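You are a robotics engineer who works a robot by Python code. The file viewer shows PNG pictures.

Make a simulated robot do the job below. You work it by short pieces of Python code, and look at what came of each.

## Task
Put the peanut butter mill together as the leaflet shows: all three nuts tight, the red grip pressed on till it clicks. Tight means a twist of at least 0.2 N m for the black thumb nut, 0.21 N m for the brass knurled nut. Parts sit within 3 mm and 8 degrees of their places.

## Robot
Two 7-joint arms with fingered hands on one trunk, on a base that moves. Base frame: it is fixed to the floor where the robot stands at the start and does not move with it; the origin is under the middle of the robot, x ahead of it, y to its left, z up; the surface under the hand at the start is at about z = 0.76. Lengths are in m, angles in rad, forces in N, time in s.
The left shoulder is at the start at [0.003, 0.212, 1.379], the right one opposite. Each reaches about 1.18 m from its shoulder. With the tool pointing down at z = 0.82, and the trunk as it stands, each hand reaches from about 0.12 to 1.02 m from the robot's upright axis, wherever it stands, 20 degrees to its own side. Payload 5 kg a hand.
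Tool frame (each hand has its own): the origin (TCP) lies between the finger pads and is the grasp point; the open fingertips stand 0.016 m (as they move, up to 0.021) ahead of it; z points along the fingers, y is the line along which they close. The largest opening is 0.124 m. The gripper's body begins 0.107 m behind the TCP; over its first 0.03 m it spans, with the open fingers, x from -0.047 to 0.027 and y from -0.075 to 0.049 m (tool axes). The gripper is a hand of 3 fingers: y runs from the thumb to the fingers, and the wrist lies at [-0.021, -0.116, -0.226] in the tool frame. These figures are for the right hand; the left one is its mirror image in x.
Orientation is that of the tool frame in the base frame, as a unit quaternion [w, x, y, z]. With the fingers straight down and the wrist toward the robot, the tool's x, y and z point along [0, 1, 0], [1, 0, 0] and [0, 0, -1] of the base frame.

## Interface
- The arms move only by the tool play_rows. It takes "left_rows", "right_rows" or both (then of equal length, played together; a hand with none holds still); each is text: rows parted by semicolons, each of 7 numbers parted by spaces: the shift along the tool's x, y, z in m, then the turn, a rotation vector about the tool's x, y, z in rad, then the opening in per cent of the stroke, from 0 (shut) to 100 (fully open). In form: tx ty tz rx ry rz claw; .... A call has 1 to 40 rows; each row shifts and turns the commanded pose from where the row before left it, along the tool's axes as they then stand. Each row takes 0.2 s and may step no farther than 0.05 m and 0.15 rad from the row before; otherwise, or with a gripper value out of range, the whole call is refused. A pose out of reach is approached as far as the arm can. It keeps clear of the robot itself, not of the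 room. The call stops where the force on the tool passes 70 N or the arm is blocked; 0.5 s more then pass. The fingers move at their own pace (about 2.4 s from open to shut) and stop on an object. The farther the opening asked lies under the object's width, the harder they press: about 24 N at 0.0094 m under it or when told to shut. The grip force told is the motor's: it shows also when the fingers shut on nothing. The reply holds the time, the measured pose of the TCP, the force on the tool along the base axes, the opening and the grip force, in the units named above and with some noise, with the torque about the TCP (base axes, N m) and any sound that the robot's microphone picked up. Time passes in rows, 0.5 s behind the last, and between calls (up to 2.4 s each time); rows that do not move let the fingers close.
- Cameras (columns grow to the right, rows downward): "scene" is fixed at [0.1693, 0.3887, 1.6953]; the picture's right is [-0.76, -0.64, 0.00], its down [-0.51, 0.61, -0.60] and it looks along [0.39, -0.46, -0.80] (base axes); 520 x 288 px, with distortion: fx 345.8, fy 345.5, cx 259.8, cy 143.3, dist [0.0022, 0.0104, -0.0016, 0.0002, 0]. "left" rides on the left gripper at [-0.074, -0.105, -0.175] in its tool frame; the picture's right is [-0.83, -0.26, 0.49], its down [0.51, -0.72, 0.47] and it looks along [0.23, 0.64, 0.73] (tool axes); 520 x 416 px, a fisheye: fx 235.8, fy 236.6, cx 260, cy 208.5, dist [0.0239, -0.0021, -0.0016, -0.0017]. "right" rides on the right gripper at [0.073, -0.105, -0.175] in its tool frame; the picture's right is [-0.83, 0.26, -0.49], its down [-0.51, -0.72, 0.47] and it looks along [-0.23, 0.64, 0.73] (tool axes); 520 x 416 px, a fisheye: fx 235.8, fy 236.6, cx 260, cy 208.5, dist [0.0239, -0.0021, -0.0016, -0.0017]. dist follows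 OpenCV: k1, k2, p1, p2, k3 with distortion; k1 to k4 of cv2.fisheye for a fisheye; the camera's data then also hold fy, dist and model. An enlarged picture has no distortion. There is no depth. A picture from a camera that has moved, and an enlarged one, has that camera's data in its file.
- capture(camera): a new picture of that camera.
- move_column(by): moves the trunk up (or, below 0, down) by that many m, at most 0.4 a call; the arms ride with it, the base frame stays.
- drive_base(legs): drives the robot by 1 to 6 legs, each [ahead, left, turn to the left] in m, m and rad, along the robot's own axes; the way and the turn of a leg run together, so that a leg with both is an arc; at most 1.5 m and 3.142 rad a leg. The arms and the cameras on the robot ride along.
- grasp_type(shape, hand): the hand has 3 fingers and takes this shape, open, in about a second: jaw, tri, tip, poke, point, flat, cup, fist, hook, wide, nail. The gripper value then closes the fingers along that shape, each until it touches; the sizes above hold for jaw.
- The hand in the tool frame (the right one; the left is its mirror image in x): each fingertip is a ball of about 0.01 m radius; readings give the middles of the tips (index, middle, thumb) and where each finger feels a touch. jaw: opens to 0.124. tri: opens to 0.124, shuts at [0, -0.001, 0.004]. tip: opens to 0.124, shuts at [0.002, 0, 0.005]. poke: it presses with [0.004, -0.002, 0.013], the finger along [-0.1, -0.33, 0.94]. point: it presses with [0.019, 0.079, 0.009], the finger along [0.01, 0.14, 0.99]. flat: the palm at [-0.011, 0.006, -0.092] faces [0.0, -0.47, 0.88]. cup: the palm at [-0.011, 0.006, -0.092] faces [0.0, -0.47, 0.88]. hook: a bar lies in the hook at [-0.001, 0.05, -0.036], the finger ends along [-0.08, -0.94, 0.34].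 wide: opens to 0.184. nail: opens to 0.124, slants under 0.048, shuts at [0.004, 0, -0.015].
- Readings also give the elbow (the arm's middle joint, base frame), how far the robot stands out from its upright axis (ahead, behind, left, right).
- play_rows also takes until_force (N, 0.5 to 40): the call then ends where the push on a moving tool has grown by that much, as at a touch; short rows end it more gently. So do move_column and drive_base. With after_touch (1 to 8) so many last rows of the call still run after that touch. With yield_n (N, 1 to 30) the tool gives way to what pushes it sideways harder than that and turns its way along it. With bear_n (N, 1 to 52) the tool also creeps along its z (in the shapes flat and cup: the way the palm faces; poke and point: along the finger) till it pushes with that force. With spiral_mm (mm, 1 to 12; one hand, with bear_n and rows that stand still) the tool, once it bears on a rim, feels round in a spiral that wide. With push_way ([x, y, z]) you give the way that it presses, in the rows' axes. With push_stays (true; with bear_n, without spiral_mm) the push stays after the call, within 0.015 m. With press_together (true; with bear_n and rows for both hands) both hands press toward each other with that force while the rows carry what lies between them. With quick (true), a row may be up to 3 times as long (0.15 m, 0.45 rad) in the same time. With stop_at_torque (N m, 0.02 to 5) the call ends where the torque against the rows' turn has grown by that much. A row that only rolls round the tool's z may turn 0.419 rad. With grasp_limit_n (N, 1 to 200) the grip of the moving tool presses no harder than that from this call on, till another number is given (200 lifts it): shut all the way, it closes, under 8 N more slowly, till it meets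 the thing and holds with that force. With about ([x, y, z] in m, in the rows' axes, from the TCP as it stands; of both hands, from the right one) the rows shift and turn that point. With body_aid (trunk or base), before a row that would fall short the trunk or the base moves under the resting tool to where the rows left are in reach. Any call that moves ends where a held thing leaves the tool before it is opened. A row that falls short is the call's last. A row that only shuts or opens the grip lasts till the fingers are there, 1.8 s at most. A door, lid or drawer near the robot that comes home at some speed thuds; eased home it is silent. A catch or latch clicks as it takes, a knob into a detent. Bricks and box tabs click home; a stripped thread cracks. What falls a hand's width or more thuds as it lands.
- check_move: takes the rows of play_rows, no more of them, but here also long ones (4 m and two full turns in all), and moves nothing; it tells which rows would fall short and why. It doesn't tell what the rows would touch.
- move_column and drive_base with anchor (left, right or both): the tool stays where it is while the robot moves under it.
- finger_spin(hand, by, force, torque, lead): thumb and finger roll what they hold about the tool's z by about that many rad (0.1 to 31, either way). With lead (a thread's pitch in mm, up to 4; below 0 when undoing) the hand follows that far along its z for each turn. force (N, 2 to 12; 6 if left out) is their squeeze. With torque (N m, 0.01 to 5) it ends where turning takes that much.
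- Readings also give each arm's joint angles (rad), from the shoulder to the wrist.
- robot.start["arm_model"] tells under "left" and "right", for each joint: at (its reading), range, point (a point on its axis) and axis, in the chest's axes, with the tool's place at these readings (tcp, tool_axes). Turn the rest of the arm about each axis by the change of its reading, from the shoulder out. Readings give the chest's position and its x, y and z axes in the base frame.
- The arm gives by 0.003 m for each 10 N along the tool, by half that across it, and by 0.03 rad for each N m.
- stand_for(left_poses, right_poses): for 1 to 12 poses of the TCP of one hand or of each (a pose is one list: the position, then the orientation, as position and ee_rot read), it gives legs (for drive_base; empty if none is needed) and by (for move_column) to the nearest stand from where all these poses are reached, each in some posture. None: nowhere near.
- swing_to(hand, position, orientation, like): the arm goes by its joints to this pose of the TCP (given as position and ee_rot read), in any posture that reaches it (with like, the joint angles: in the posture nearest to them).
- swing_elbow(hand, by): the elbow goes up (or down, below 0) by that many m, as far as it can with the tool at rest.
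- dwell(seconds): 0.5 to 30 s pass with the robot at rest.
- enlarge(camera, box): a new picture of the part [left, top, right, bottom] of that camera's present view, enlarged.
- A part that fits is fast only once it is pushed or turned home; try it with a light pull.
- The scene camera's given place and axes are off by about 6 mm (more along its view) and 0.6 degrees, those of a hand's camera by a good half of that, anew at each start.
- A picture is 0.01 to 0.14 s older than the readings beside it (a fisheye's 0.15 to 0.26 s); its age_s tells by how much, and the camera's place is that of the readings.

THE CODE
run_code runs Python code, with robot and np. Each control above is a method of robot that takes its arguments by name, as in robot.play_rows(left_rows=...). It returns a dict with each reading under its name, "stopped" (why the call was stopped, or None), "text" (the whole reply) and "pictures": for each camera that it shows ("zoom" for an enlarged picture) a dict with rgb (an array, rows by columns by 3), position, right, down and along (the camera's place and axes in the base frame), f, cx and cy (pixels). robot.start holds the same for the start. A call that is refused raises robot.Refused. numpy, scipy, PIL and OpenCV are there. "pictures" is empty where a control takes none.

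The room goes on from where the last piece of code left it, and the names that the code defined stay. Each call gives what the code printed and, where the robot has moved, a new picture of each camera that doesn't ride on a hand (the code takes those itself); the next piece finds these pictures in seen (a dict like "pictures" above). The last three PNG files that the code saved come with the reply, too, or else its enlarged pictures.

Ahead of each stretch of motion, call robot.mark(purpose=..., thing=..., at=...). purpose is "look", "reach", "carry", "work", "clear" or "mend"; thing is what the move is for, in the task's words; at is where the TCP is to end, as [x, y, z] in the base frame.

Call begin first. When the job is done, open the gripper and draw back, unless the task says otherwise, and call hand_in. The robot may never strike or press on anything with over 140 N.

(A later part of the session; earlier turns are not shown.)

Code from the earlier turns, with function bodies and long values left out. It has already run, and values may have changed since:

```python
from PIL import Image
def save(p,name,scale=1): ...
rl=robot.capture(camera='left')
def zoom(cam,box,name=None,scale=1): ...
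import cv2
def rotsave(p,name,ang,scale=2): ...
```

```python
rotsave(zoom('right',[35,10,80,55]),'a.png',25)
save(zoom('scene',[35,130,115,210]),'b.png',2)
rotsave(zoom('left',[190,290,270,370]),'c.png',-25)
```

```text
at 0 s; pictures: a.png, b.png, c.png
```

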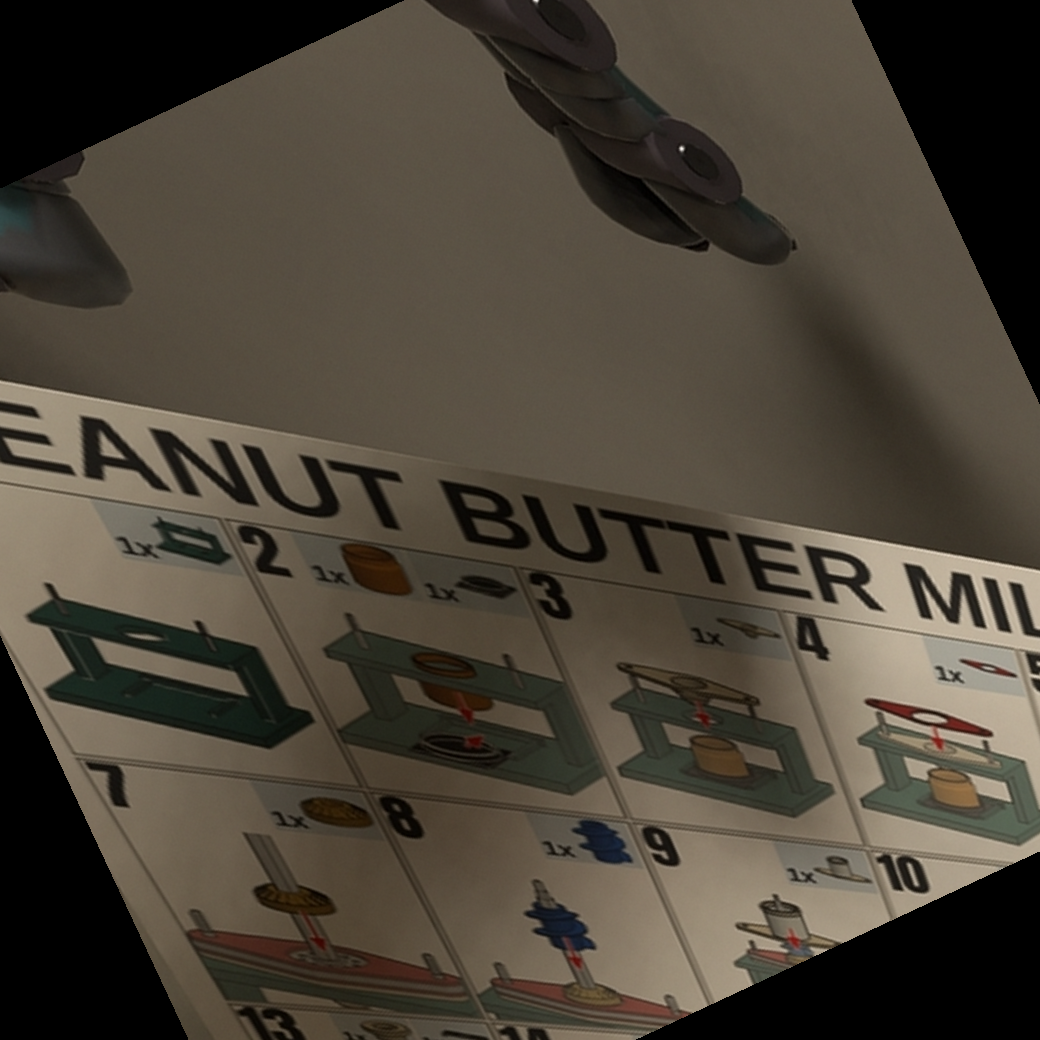

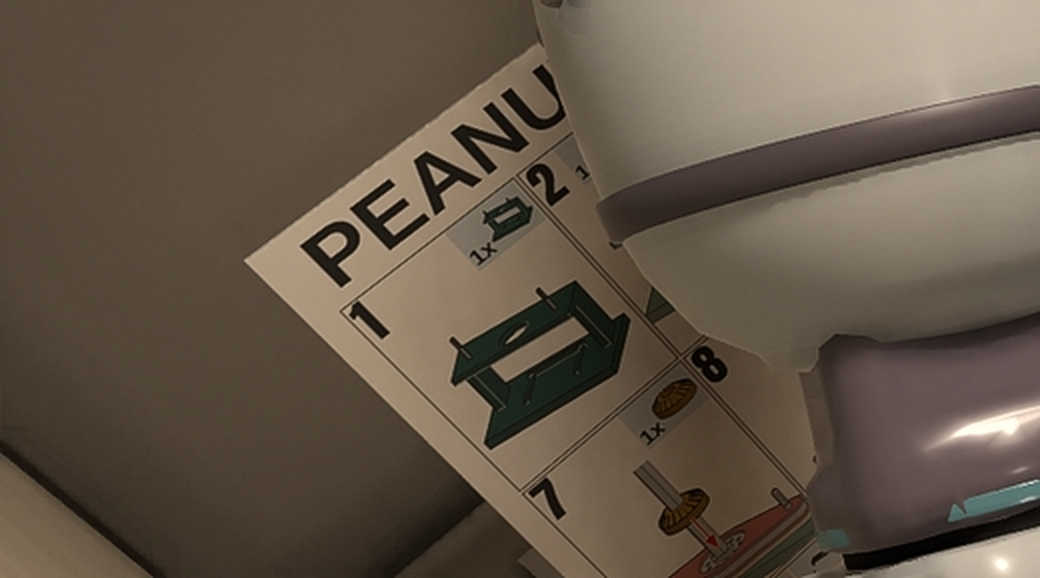

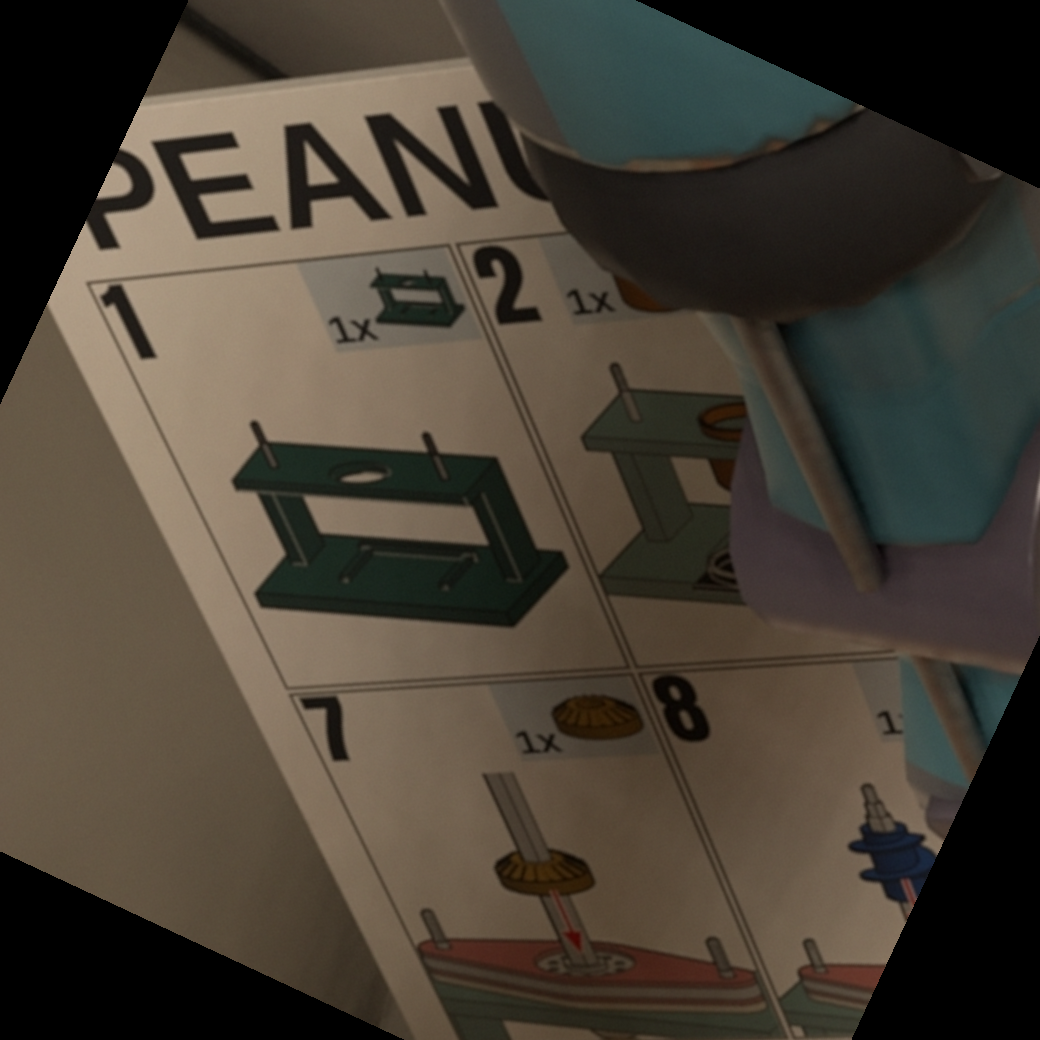

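```python
Z={}
Z['s_frame']=zoom('scene',[228,128,315,215],'a.png',2)
Z['s_right']=zoom('scene',[242,60,378,172],'b.png',2)
Z['s_left']=zoom('scene',[160,160,290,288],'c.png',2)
```

```text
at 0 s; pictures: a.png, b.png, c.png
```

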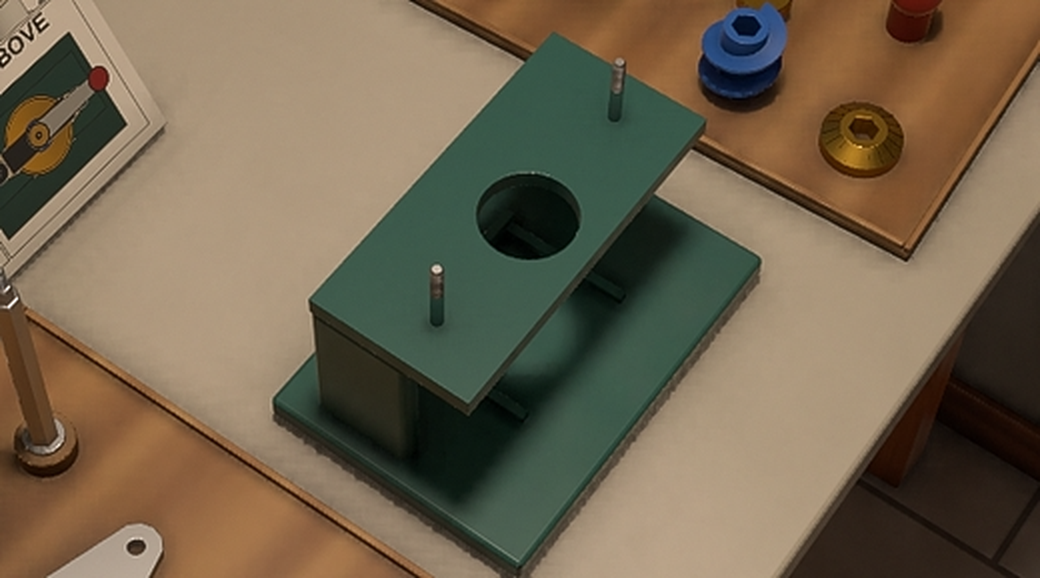

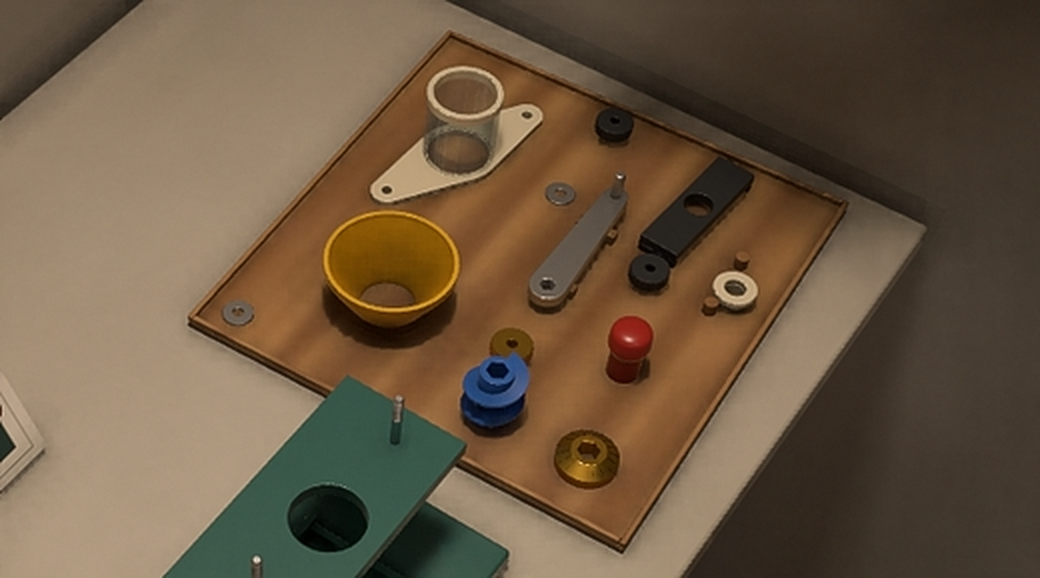

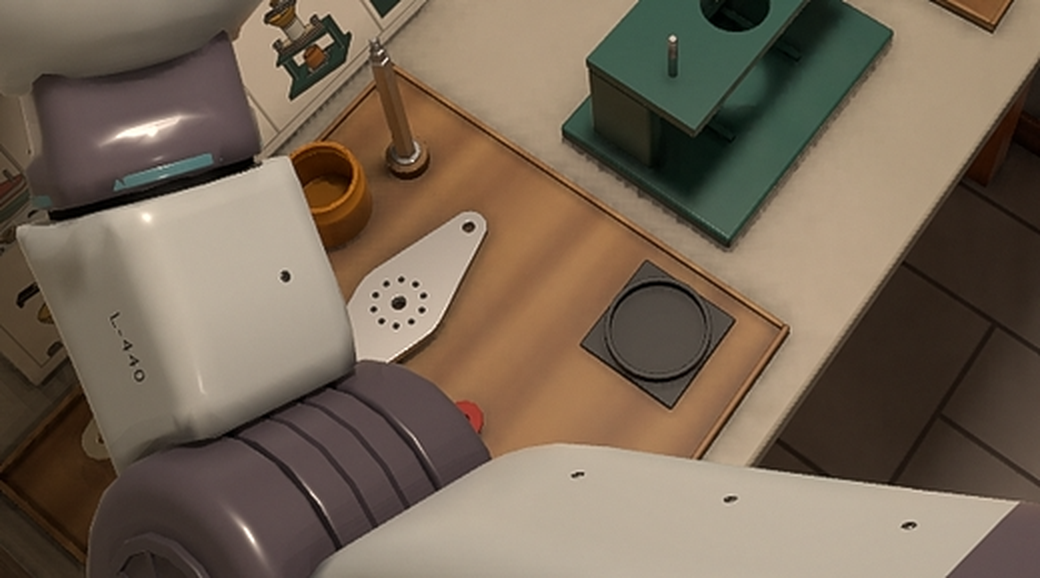

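```python
from scipy.spatial.transform import Rotation as Rot
from scipy.optimize import least_squares
from PIL import ImageDraw
np.set_printoptions(precision=4,suppress=True,linewidth=160)
S=robot.start
print(repr(S['left_ee_rot']),repr(S['left_position']))
print({k:v for k,v in S['pictures']['scene'].items() if k!='rgb'})
print(rl.keys())
# camera corrections: (dt in cam axes, rotvec in cam axes)
CORR={'scene':np.zeros(6),'left':np.zeros(6),'right':np.zeros(6)}
def campose(p,corr=None):
    R=np.stack([p['right'],p['down'],p['along']],1)
    U,_,Vt=np.linalg.svd(R); R=U@Vt
    c=(CORR if corr is None else corr)[p['cam']]
    return np.array(p['position'])+R@c[:3], R@Rot.from_rotvec(c[3:]).as_matrix()
def proj(p,X,corr=None):
    X=np.asarray(X,float); C,R=campose(p,corr)
    q=(X.reshape(-1,3)-C)@R
    x=q[:,0]/q[:,2]; y=q[:,1]/q[:,2]
    fy=p.get('fy',p['f'])
    if p.get('model')=='fisheye':
        r=np.hypot(q[:,0],q[:,1]); th=np.arctan2(r,q[:,2]); k=p['dist']
        td=th*(1+k[0]*th**2+k[1]*th**4+k[2]*th**6+k[3]*th**8)
        x=q[:,0]/np.maximum(r,1e-9)*td; y=q[:,1]/np.maximum(r,1e-9)*td
    elif 'dist' in p:
        k1,k2,p1,p2,k3=p['dist']; r2=x*x+y*y; d=1+k1*r2+k2*r2**2+k3*r2**3
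        x,y=x*d+2*p1*x*y+p2*(r2+2*x*x), y*d+p1*(r2+2*y*y)+2*p2*x*y
    return np.stack([p['f']*x+p['cx'],fy*y+p['cy']],1).reshape(X.shape[:-1]+(2,))
def ray(p,uv,corr=None):
    C,R=campose(p,corr); fy=p.get('fy',p['f'])
    x=(uv[0]-p['cx'])/p['f']; y=(uv[1]-p['cy'])/fy
    if p.get('model')=='fisheye':
        td=np.hypot(x,y); th=td; k=p['dist']
        for i in range(20): th=td/(1+k[0]*th**2+k[1]*th**4+k[2]*th**6+k[3]*th**8)
        d=np.array([x/td*np.sin(th),y/td*np.sin(th),np.cos(th)])
    else: d=np.array([x,y,1.])
    d=R@d; return C,d/np.linalg.norm(d)
def onz(p,uv,z):
    C,d=ray(p,uv); return C+d*(z-C[2])/d[2]
def tri(obs):
    A=np.zeros((3,3));b=np.zeros(3)
    for p,uv in obs:
        C,d=ray(p,uv); M=np.eye(3)-np.outer(d,d); A+=M; b+=M@C
    X=np.linalg.solve(A,b)
    return X,[float(np.linalg.norm(np.cross(X-ray(p,uv)[0],ray(p,uv)[1]))) for p,uv in obs]
def zoom(cam,box,name=None,scale=2):
    r=robot.enlarge(camera=cam,box=[int(round(b)) for b in box])
    p=r['pictures']['zoom']; p['cam']=cam
    if name: save(p,name,scale)
    return p
def cap(cam):
    p=robot.capture(camera=cam)['pictures'][cam]; p['cam']=cam; return p
for k in Z: Z[k]['cam']='scene'
def ortho(p,c,half,z,n=1000,grid=0.02,name=None,gain=1.0):
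    # top view: x up, y to the left
    s=2*half/n
    ii,jj=np.mgrid[0:n,0:n]
    X=np.stack([c[0]+half-(ii+.5)*s,c[1]+half-(jj+.5)*s,np.full(ii.shape,z)],-1)
    uv=proj(p,X).astype(np.float32)
    im=cv2.remap(p['rgb'],uv[...,0],uv[...,1],cv2.INTER_CUBIC)
    im=Image.fromarray(np.clip(im*gain,0,255).astype(np.uint8)); d=ImageDraw.Draw(im)
    if grid:
        for gx in np.arange(np.ceil((c[0]-half)/grid),np.floor((c[0]+half)/grid)+1)*grid:
            i=(c[0]+half-gx)/s; d.text((2,i-5),'%.3f'%gx,fill=(255,255,0))
            for gy in np.arange(np.ceil((c[1]-half)/grid),np.floor((c[1]+half)/grid)+1)*grid:
                j=(c[1]+half-gy)/s; d.line([j-3,i,j+3,i],fill=(0,255,255)); d.line([j,i-3,j,i+3],fill=(0,255,255))
        for gy in np.arange(np.ceil((c[1]-half)/grid),np.floor((c[1]+half)/grid)+1)*grid:
            d.text(((c[1]+half-gy)/s-15,2),'%.3f'%gy,fill=(255,255,0))
    if name: im.save(name)
    return im
P0={c:cap(c) for c in ['scene','left','right']}
ortho(P0['scene'],[0.62,-0.05],0.6,0.76,grid=0.1,name='a.png')
ortho(P0['right'],[0.62,-0.05],0.6,0.76,grid=0.1,name='b.png')
ortho(P0['left'],[0.62,-0.05],0.6,0.76,grid=0.1,name='c.png')
```

```text
[-0.001, 0.707, 0.707, 0.0] [0.8177, 0.1532, 1.1125]
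{'position': array([0.1693, 0.3887, 1.6953]), 'right': array([-0.7645, -0.6446,  0.    ]), 'down': array([-0.5139,  0.6095, -0.6037]), 'along': array([ 0.3891, -0.4616, -0.7972]), 'f': 345.8, 'cx': 259.8, 'cy': 143.3, 'fy': 345.5, 'dist': array([ 0.0022,  0.0104, -0.0016,  0.0002,  0.    ]), 'model': 'radial', 'age_s': 0.114}
dict_keys(['stopped', 'text', 'taken', 'pictures'])
at 0 s; pictures: a.png, b.png, c.png
```

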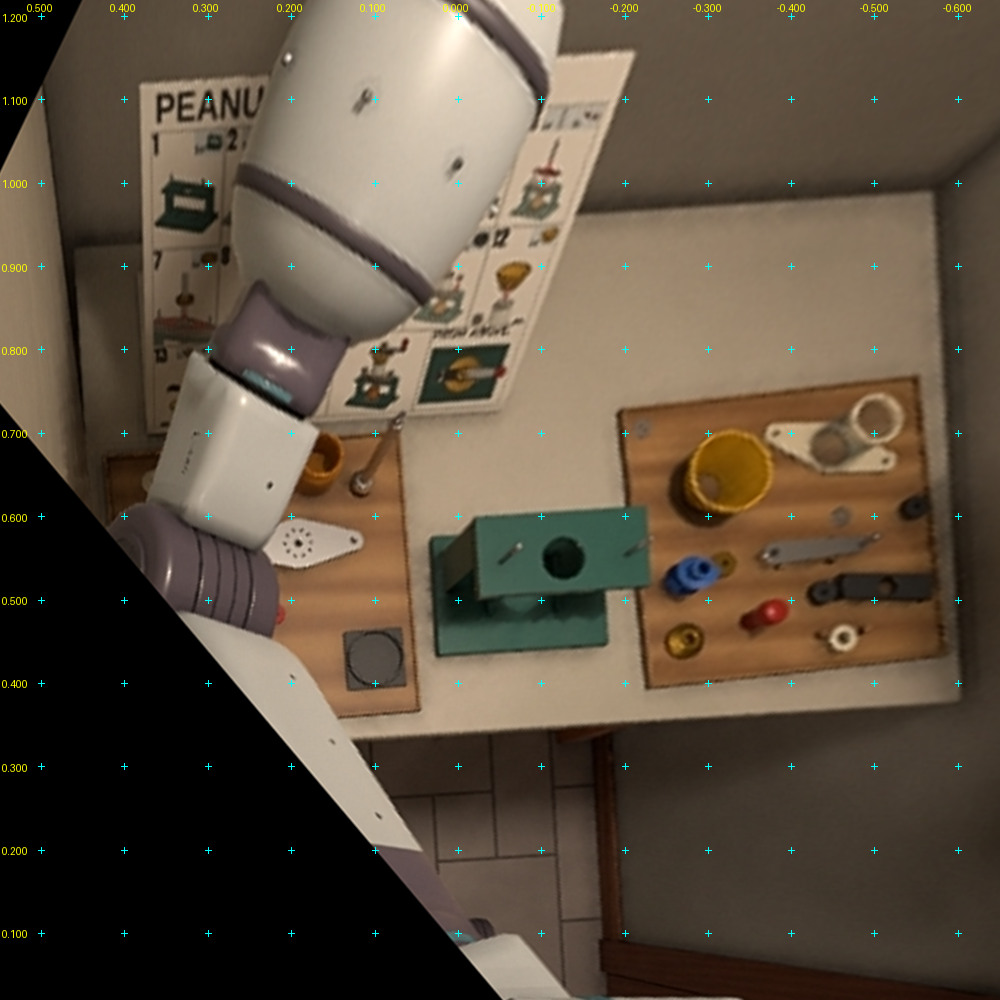

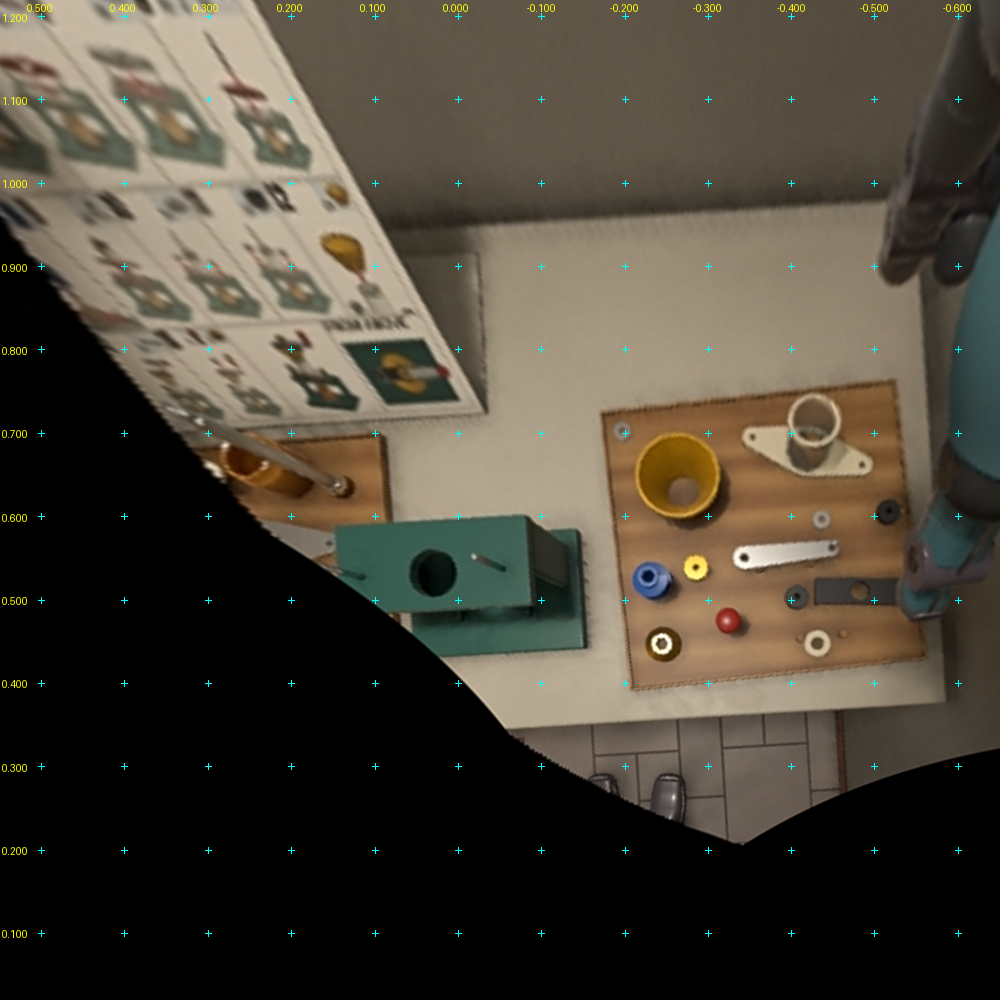

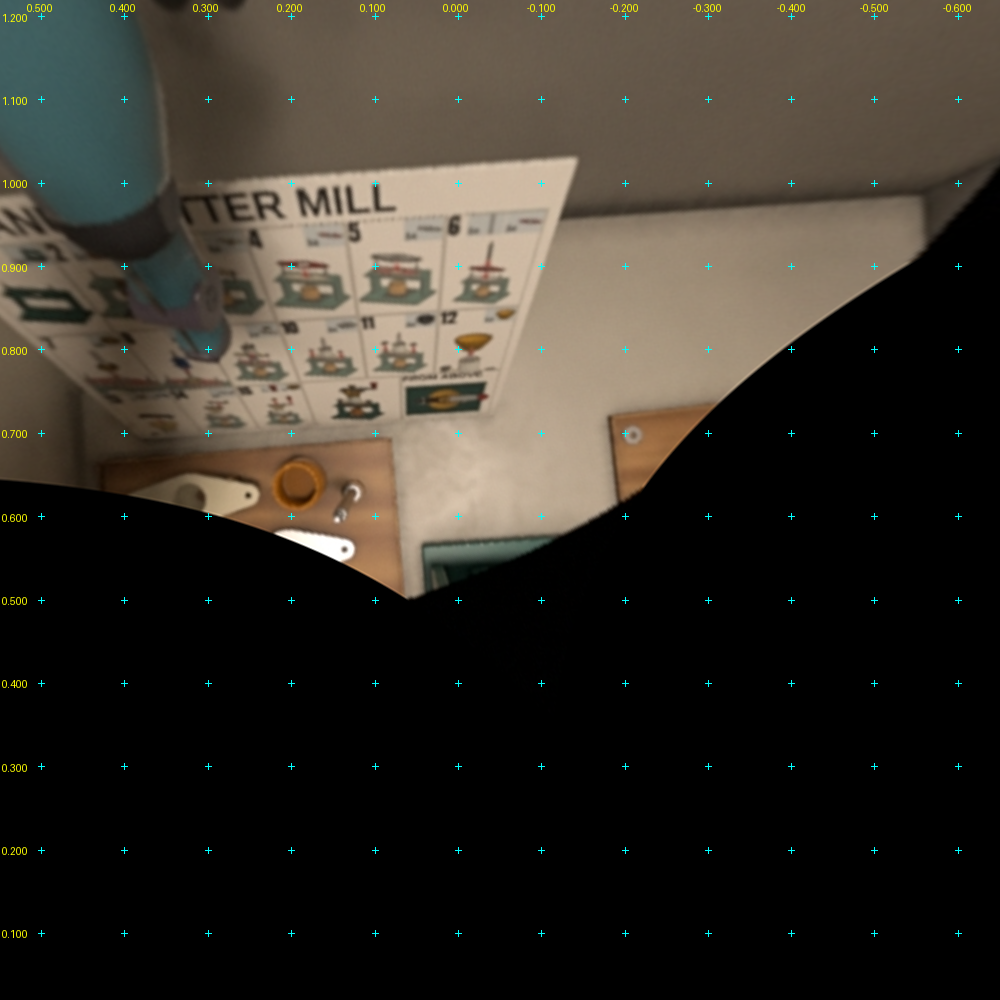

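```python
import time, pickle
SIZE={'scene':(520,288),'left':(520,416),'right':(520,416)}
def tiles(cam,pts,base=None,bw=None):
    # sharp tiles that cover the picture places of the given world points
    base=base or cap(cam)
    W,H=SIZE[cam]
    bw,bh=((84,46) if cam=='scene' else (bw or 64,bw or 64))
    uv=proj(base,np.array(pts)); C,R=campose(base)
    cells=set()
    sx,sy=bw-6,bh-6
    for (u,v),X in zip(uv,pts):
        if 0<=u<W and 0<=v<H and (np.array(X)-C)@R[:,2]>0 and (cam=='scene' or np.hypot(u-260,v-208)<268): cells.add((int(u//sx),int(v//sy)))
    T=[]
    for i,j in sorted(cells):
        l=min(max(i*sx-3,0),W-bw); t=min(max(j*sy-3,0),H-bh)
        try: T.append(zoom(cam,[l,t,l+bw,t+bh]))
        except Exception as e: print('tile',e)
    v=dict(base); v['tiles']=T
    return v
def sample(v,X):
    # X (...,3) world points -> colours from the sharpest tile
    uv=proj(v,X).astype(np.float32)
    out=cv2.remap(v['rgb'],uv[...,0],uv[...,1],cv2.INTER_CUBIC)
    best=np.zeros(X.shape[:-1])
    for t in v.get('tiles',[]):
        q=proj(t,X[::max(1,X.shape[0]//24),::max(1,X.shape[1]//24)]); h,w=t['rgb'].shape[:2]
        if not ((q[...,0]>-40)&(q[...,0]<w+40)&(q[...,1]>-40)&(q[...,1]<h+40)).any(): continue
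        uv=proj(t,X).astype(np.float32)
        ins=np.minimum(np.minimum(uv[...,0],w-1-uv[...,0]),np.minimum(uv[...,1],h-1-uv[...,1]))
        sc=np.where(ins>1,t['f']*np.minimum(ins,12)/12,0)
        m=sc>best
        if m.any():
            im=cv2.remap(t['rgb'],uv[...,0],uv[...,1],cv2.INTER_CUBIC); out[m]=im[m]; best[m]=sc[m]
    return out
def gridpts(x0,x1,y0,y1,zs,st=0.02):
    return [[x,y,z] for x in np.arange(x0,x1+1e-6,st) for y in np.arange(y0,y1+1e-6,st) for z in zs]
t0=time.time()
G=gridpts(0.36,0.76,-0.58,0.44,[0.77,0.86])
V={}
for c in ['scene','left','right']:
    V[c+'0']=tiles(c,G,P0[c]); print(c,len(V[c+'0']['tiles']),time.time()-t0)
print([ (t['f'],t['rgb'].shape) for t in V['right0']['tiles']])
print([ (t['position'],t['along']) for t in V['right0']['tiles'][:4]])
```

```text
scene 25 6.573829650878906
left 18 14.085328340530396
right 27 25.368983030319214
[(320.2, (520, 520, 3)), (263.7, (520, 520, 3)), (619.1, (520, 520, 3)), (255.9, (520, 520, 3)), (306.7, (520, 520, 3)), (709.7, (520, 520, 3)), (913.6, (520, 520, 3)), (1056.3, (520, 520, 3)), (947.0, (520, 520, 3)), (752.6, (520, 520, 3)), (371.0, (520, 520, 3)), (1335.5, (520, 520, 3)), (1479.6, (520, 520, 3)), (1369.8, (520, 520, 3)), (1168.2, (520, 520, 3)), (771.9, (520, 520, 3)), (1664.1, (520, 520, 3)), (1781.5, (520, 520, 3)), (1699.5, (520, 520, 3)), (1393.6, (520, 520, 3)), (974.9, (520, 520, 3)), (1890.2, (520, 520, 3)), (1808.3, (520, 520, 3)), (1521.7, (520, 520, 3)), (1106.2, (520, 520, 3)), (1771.6, (520, 520, 3)), (1690.5, (520, 520, 3))]
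[(array([ 0.4058, -0.3586,  1.2609]), array([ 0.6401, -0.2315, -0.7326])), (array([ 0.4058, -0.3586,  1.2609]), array([ 0.6401, -0.2315, -0.7326])), (array([ 0.4058, -0.3586,  1.2609]), array([ 0.6401, -0.2315, -0.7326])), (array([ 0.4058, -0.3586,  1.2609]), array([ 0.6401, -0.2315, -0.7326]))]
at 0 s; pictures: 092_zoom.png, 093_zoom.png, 094_zoom.png
```

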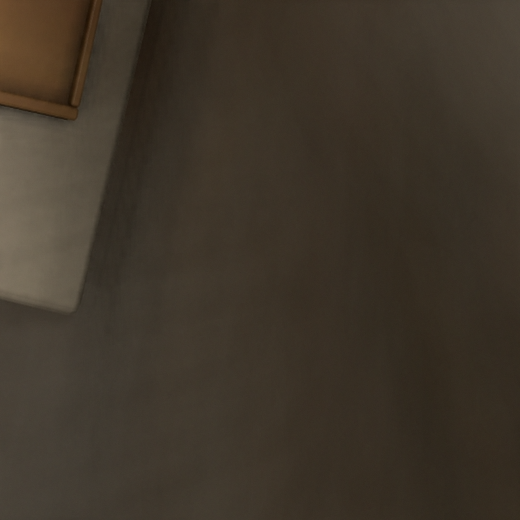

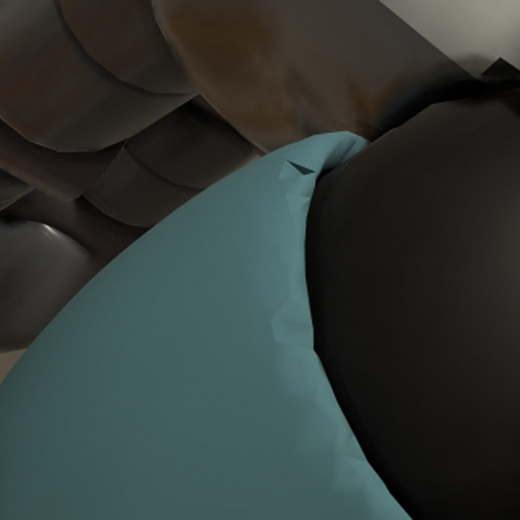

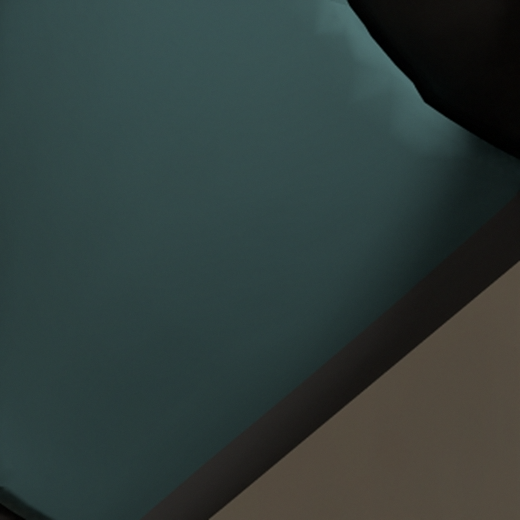

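```python
from PIL import ImageFont
try: FONT=ImageFont.load_default(size=13)
except Exception: FONT=None
def ortho(v,c,half,z,n=500,grid=0.01,name=None,gain=1.0,marks=(),gamma=1.0):
    hx,hy=(half,half) if np.isscalar(half) else half
    s=2*hy/n; m=int(round(2*hx/s))
    ii,jj=np.mgrid[0:m,0:n]
    X=np.stack([c[0]+hx-(ii+.5)*s,c[1]+hy-(jj+.5)*s,np.full(ii.shape,z)],-1)
    im=sample(v,X).astype(float)
    im=Image.fromarray(np.clip(255*(im*gain/255)**gamma,0,255).astype(np.uint8)); d=ImageDraw.Draw(im)
    if grid:
        gxs=np.arange(np.ceil((c[0]-hx)/grid),np.floor((c[0]+hx)/grid)+1)*grid; gys=np.arange(np.ceil((c[1]-hy)/grid),np.floor((c[1]+hy)/grid)+1)*grid
        for gx in gxs:
            i=(c[0]+hx-gx)/s-.5; d.text((2,i-7),'%.0f'%(gx*1000),fill=(255,255,0),font=FONT)
            for gy in gys:
                j=(c[1]+hy-gy)/s-.5; d.line([j-2,i,j+2,i],fill=(0,255,255)); d.line([j,i-2,j,i+2],fill=(0,255,255))
        for gy in gys: d.text(((c[1]+hy-gy)/s-13,2),'%.0f'%(gy*1000),fill=(255,255,0),font=FONT)
    for mk in marks:
        P=np.array(mk,float).reshape(-1,3)
        Cc,_=campose(v); Q=Cc+(P-Cc)*((z-Cc[2])/(P[:,2:3]-Cc[2]))
        pts=[((c[1]+hy-q[1])/s-.5,(c[0]+hx-q[0])/s-.5) for q in Q]
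        if len(pts)==1:
            j,i=pts[0]; d.line([j-4,i-4,j+4,i+4],fill=(255,0,255)); d.line([j-4,i+4,j+4,i-4],fill=(255,0,255))
        elif len(pts)>12:
            for q in pts: d.point(q,fill=(255,0,255))
        else: d.line(pts,fill=(255,0,255))
    if name: im.save(name)
    return im
def panel(ims,name='a.png',cols=2):
    w=max(i.width for i in ims); h=max(i.height for i in ims); rows=-(-len(ims)//cols)
    o=Image.new('RGB',(cols*(w+4),rows*(h+4)),(255,255,255))
    for k,i in enumerate(ims): o.paste(i,((k%cols)*(w+4),(k//cols)*(h+4)))
    o.save(name)
def circ(c,r,n=60): 
    a=np.linspace(0,2*np.pi,n,endpoint=False); return np.array(c)+np.stack([r*np.cos(a),r*np.sin(a),0*a],1)
ortho(V['scene0'],[0.575,-0.375],0.2,0.775,1200,0.02,'a.png')
ortho(V['right0'],[0.575,-0.375],0.2,0.775,1200,0.02,'b.png')
```

```text
at 0 s; pictures: a.png, b.png
```

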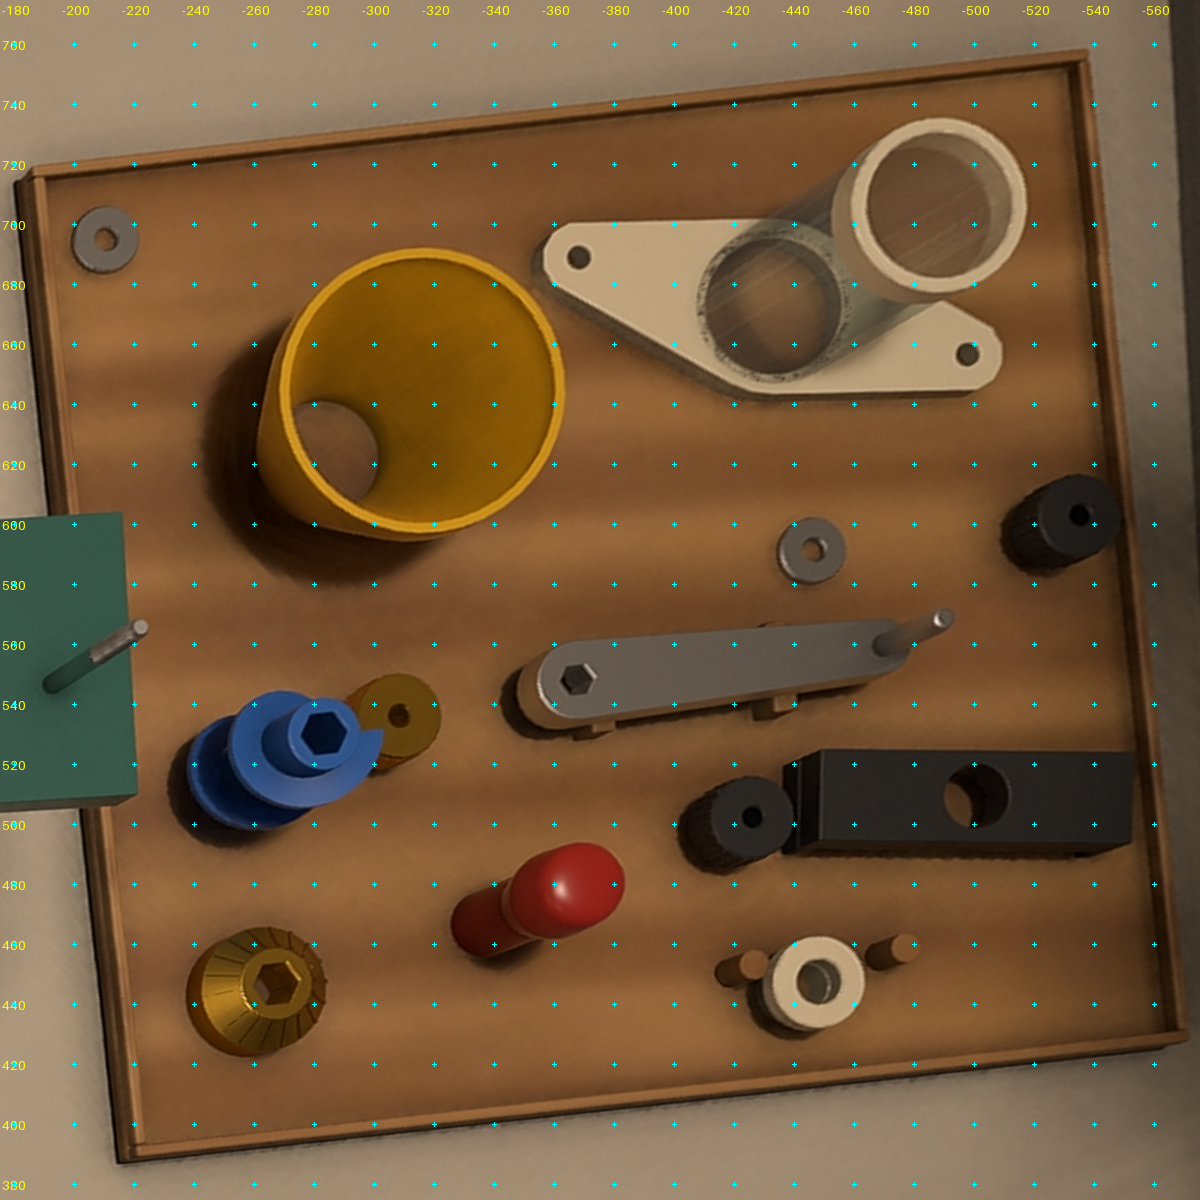

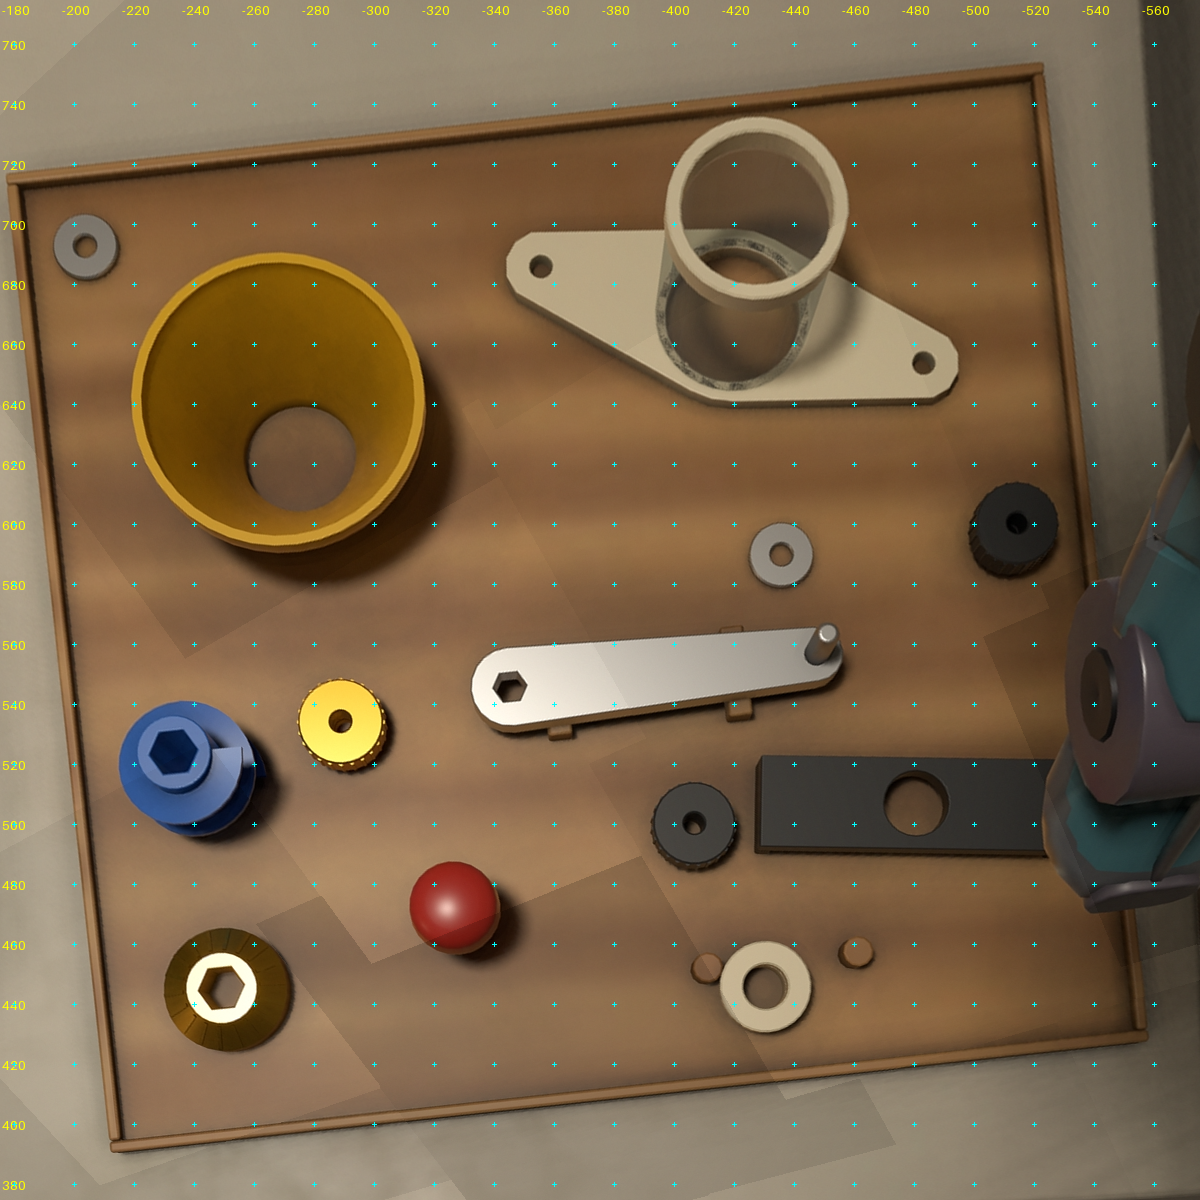

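```python
OBS={}
def o2w(c,half,z,n,ji):
    hx,hy=(half,half) if np.isscalar(half) else half; s=2*hy/n
    return np.array([c[0]+hx-(ji[1]+.5)*s,c[1]+hy-(ji[0]+.5)*s,z])
def addobs(vn,spec,d):
    for k,ji in d.items(): OBS[(vn,k)]=proj(V[vn],o2w(*spec,ji))
sp=([0.575,-0.375],0.2,0.775,1200)
pk={'wA':((105.5,239.5),(85.5,246)),'wB':((812,549.5),(781,554)),'chL':((578.5,257),(540.5,266)),'chR':((967.5,354),(923.5,362.5)),'chTop':((939,205),(757.5,207.5)),
'hopTop':((422,390.5),(278.5,399.5)),'nutB':((1079.5,514),(1016.5,522)),'nutA':((752,817),(694,823)),'crHex':((578,679),(509.5,686.5)),'crPin':((944.5,618),(827.5,632)),
'brass':((399,715),(340,720.5)),'auger':((324,733),(173.5,751)),'burr':((278,983),(221.5,987.5)),'bush':((818,982),(765.5,986)),'bridge':((978,795),(916,803)),'pegR':((904,948),(857,952)),'pegL':((752,964),(707,968))}
addobs('scene0',sp,{k:v[0] for k,v in pk.items()}); addobs('right0',sp,{k:v[1] for k,v in pk.items()})
def pt(k): return tri([(V[a],uv) for (a,b),uv in OBS.items() if b==k])
for k in pk: print(k,*pt(k))
sp2=([0.58,0.02],(0.2,0.26),0.80,1300)
for vn,nm in [('scene0','a.png'),('right0','b.png'),('left0','c.png')]: ortho(V[vn],sp2[0],sp2[1],sp2[2],sp2[3],0.02,nm)
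```

```text
wA [ 0.69   -0.2057  0.7817] [0.0010035280515781585, 0.0010035280515778258]
wB [ 0.585  -0.4332  0.7892] [0.00019405337904918282, 0.00019405337904910422]
chL [ 0.6793 -0.3554  0.7898] [0.001413035265799782, 0.0014130352657998446]
chR [ 0.6448 -0.4778  0.7956] [0.0011354360594339988, 0.0011354360594339878]
chTop [ 0.6618 -0.4173  0.849 ] [0.0014813279875060383, 0.0014813279875060736]
hopTop [ 0.618  -0.2773  0.8252] [0.000656253999455744, 0.0006562539994556122]
nutB [ 0.5885 -0.504   0.8064] [0.00024942269879691287, 0.0002494226987967621]
nutA [ 0.4947 -0.4043  0.7996] [0.0010444495491738366, 0.001044449549174102]
crHex [ 0.5378 -0.3458  0.802 ] [0.0003944868163980011, 0.00039448681639802095]
crPin [ 0.5469 -0.4412  0.8266] [0.00041154973808932364, 0.00041154973808926824]
brass [ 0.5283 -0.2917  0.7969] [0.000520385636519592, 0.0005203856365192354]
auger [ 0.5114 -0.2463  0.8257] [0.000726545134723606, 0.0007265451347237767]
burr [ 0.4427 -0.2538  0.7946] [0.0014065909843556201, 0.0014065909843554573]
bush [ 0.4425 -0.4275  0.7972] [0.0018378455140007947, 0.001837845514000849]
bridge [ 0.5001 -0.4734  0.8042] [0.0010067665717369487, 0.0010067665717371952]
pegR [ 0.4537 -0.4568  0.796 ] [0.0015737138360684007, 0.0015737138360683775]
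pegL [ 0.449  -0.4092  0.7939] [0.0013860980114282437, 0.0013860980114284087]
at 0 s; pictures: a.png, b.png, c.png
```

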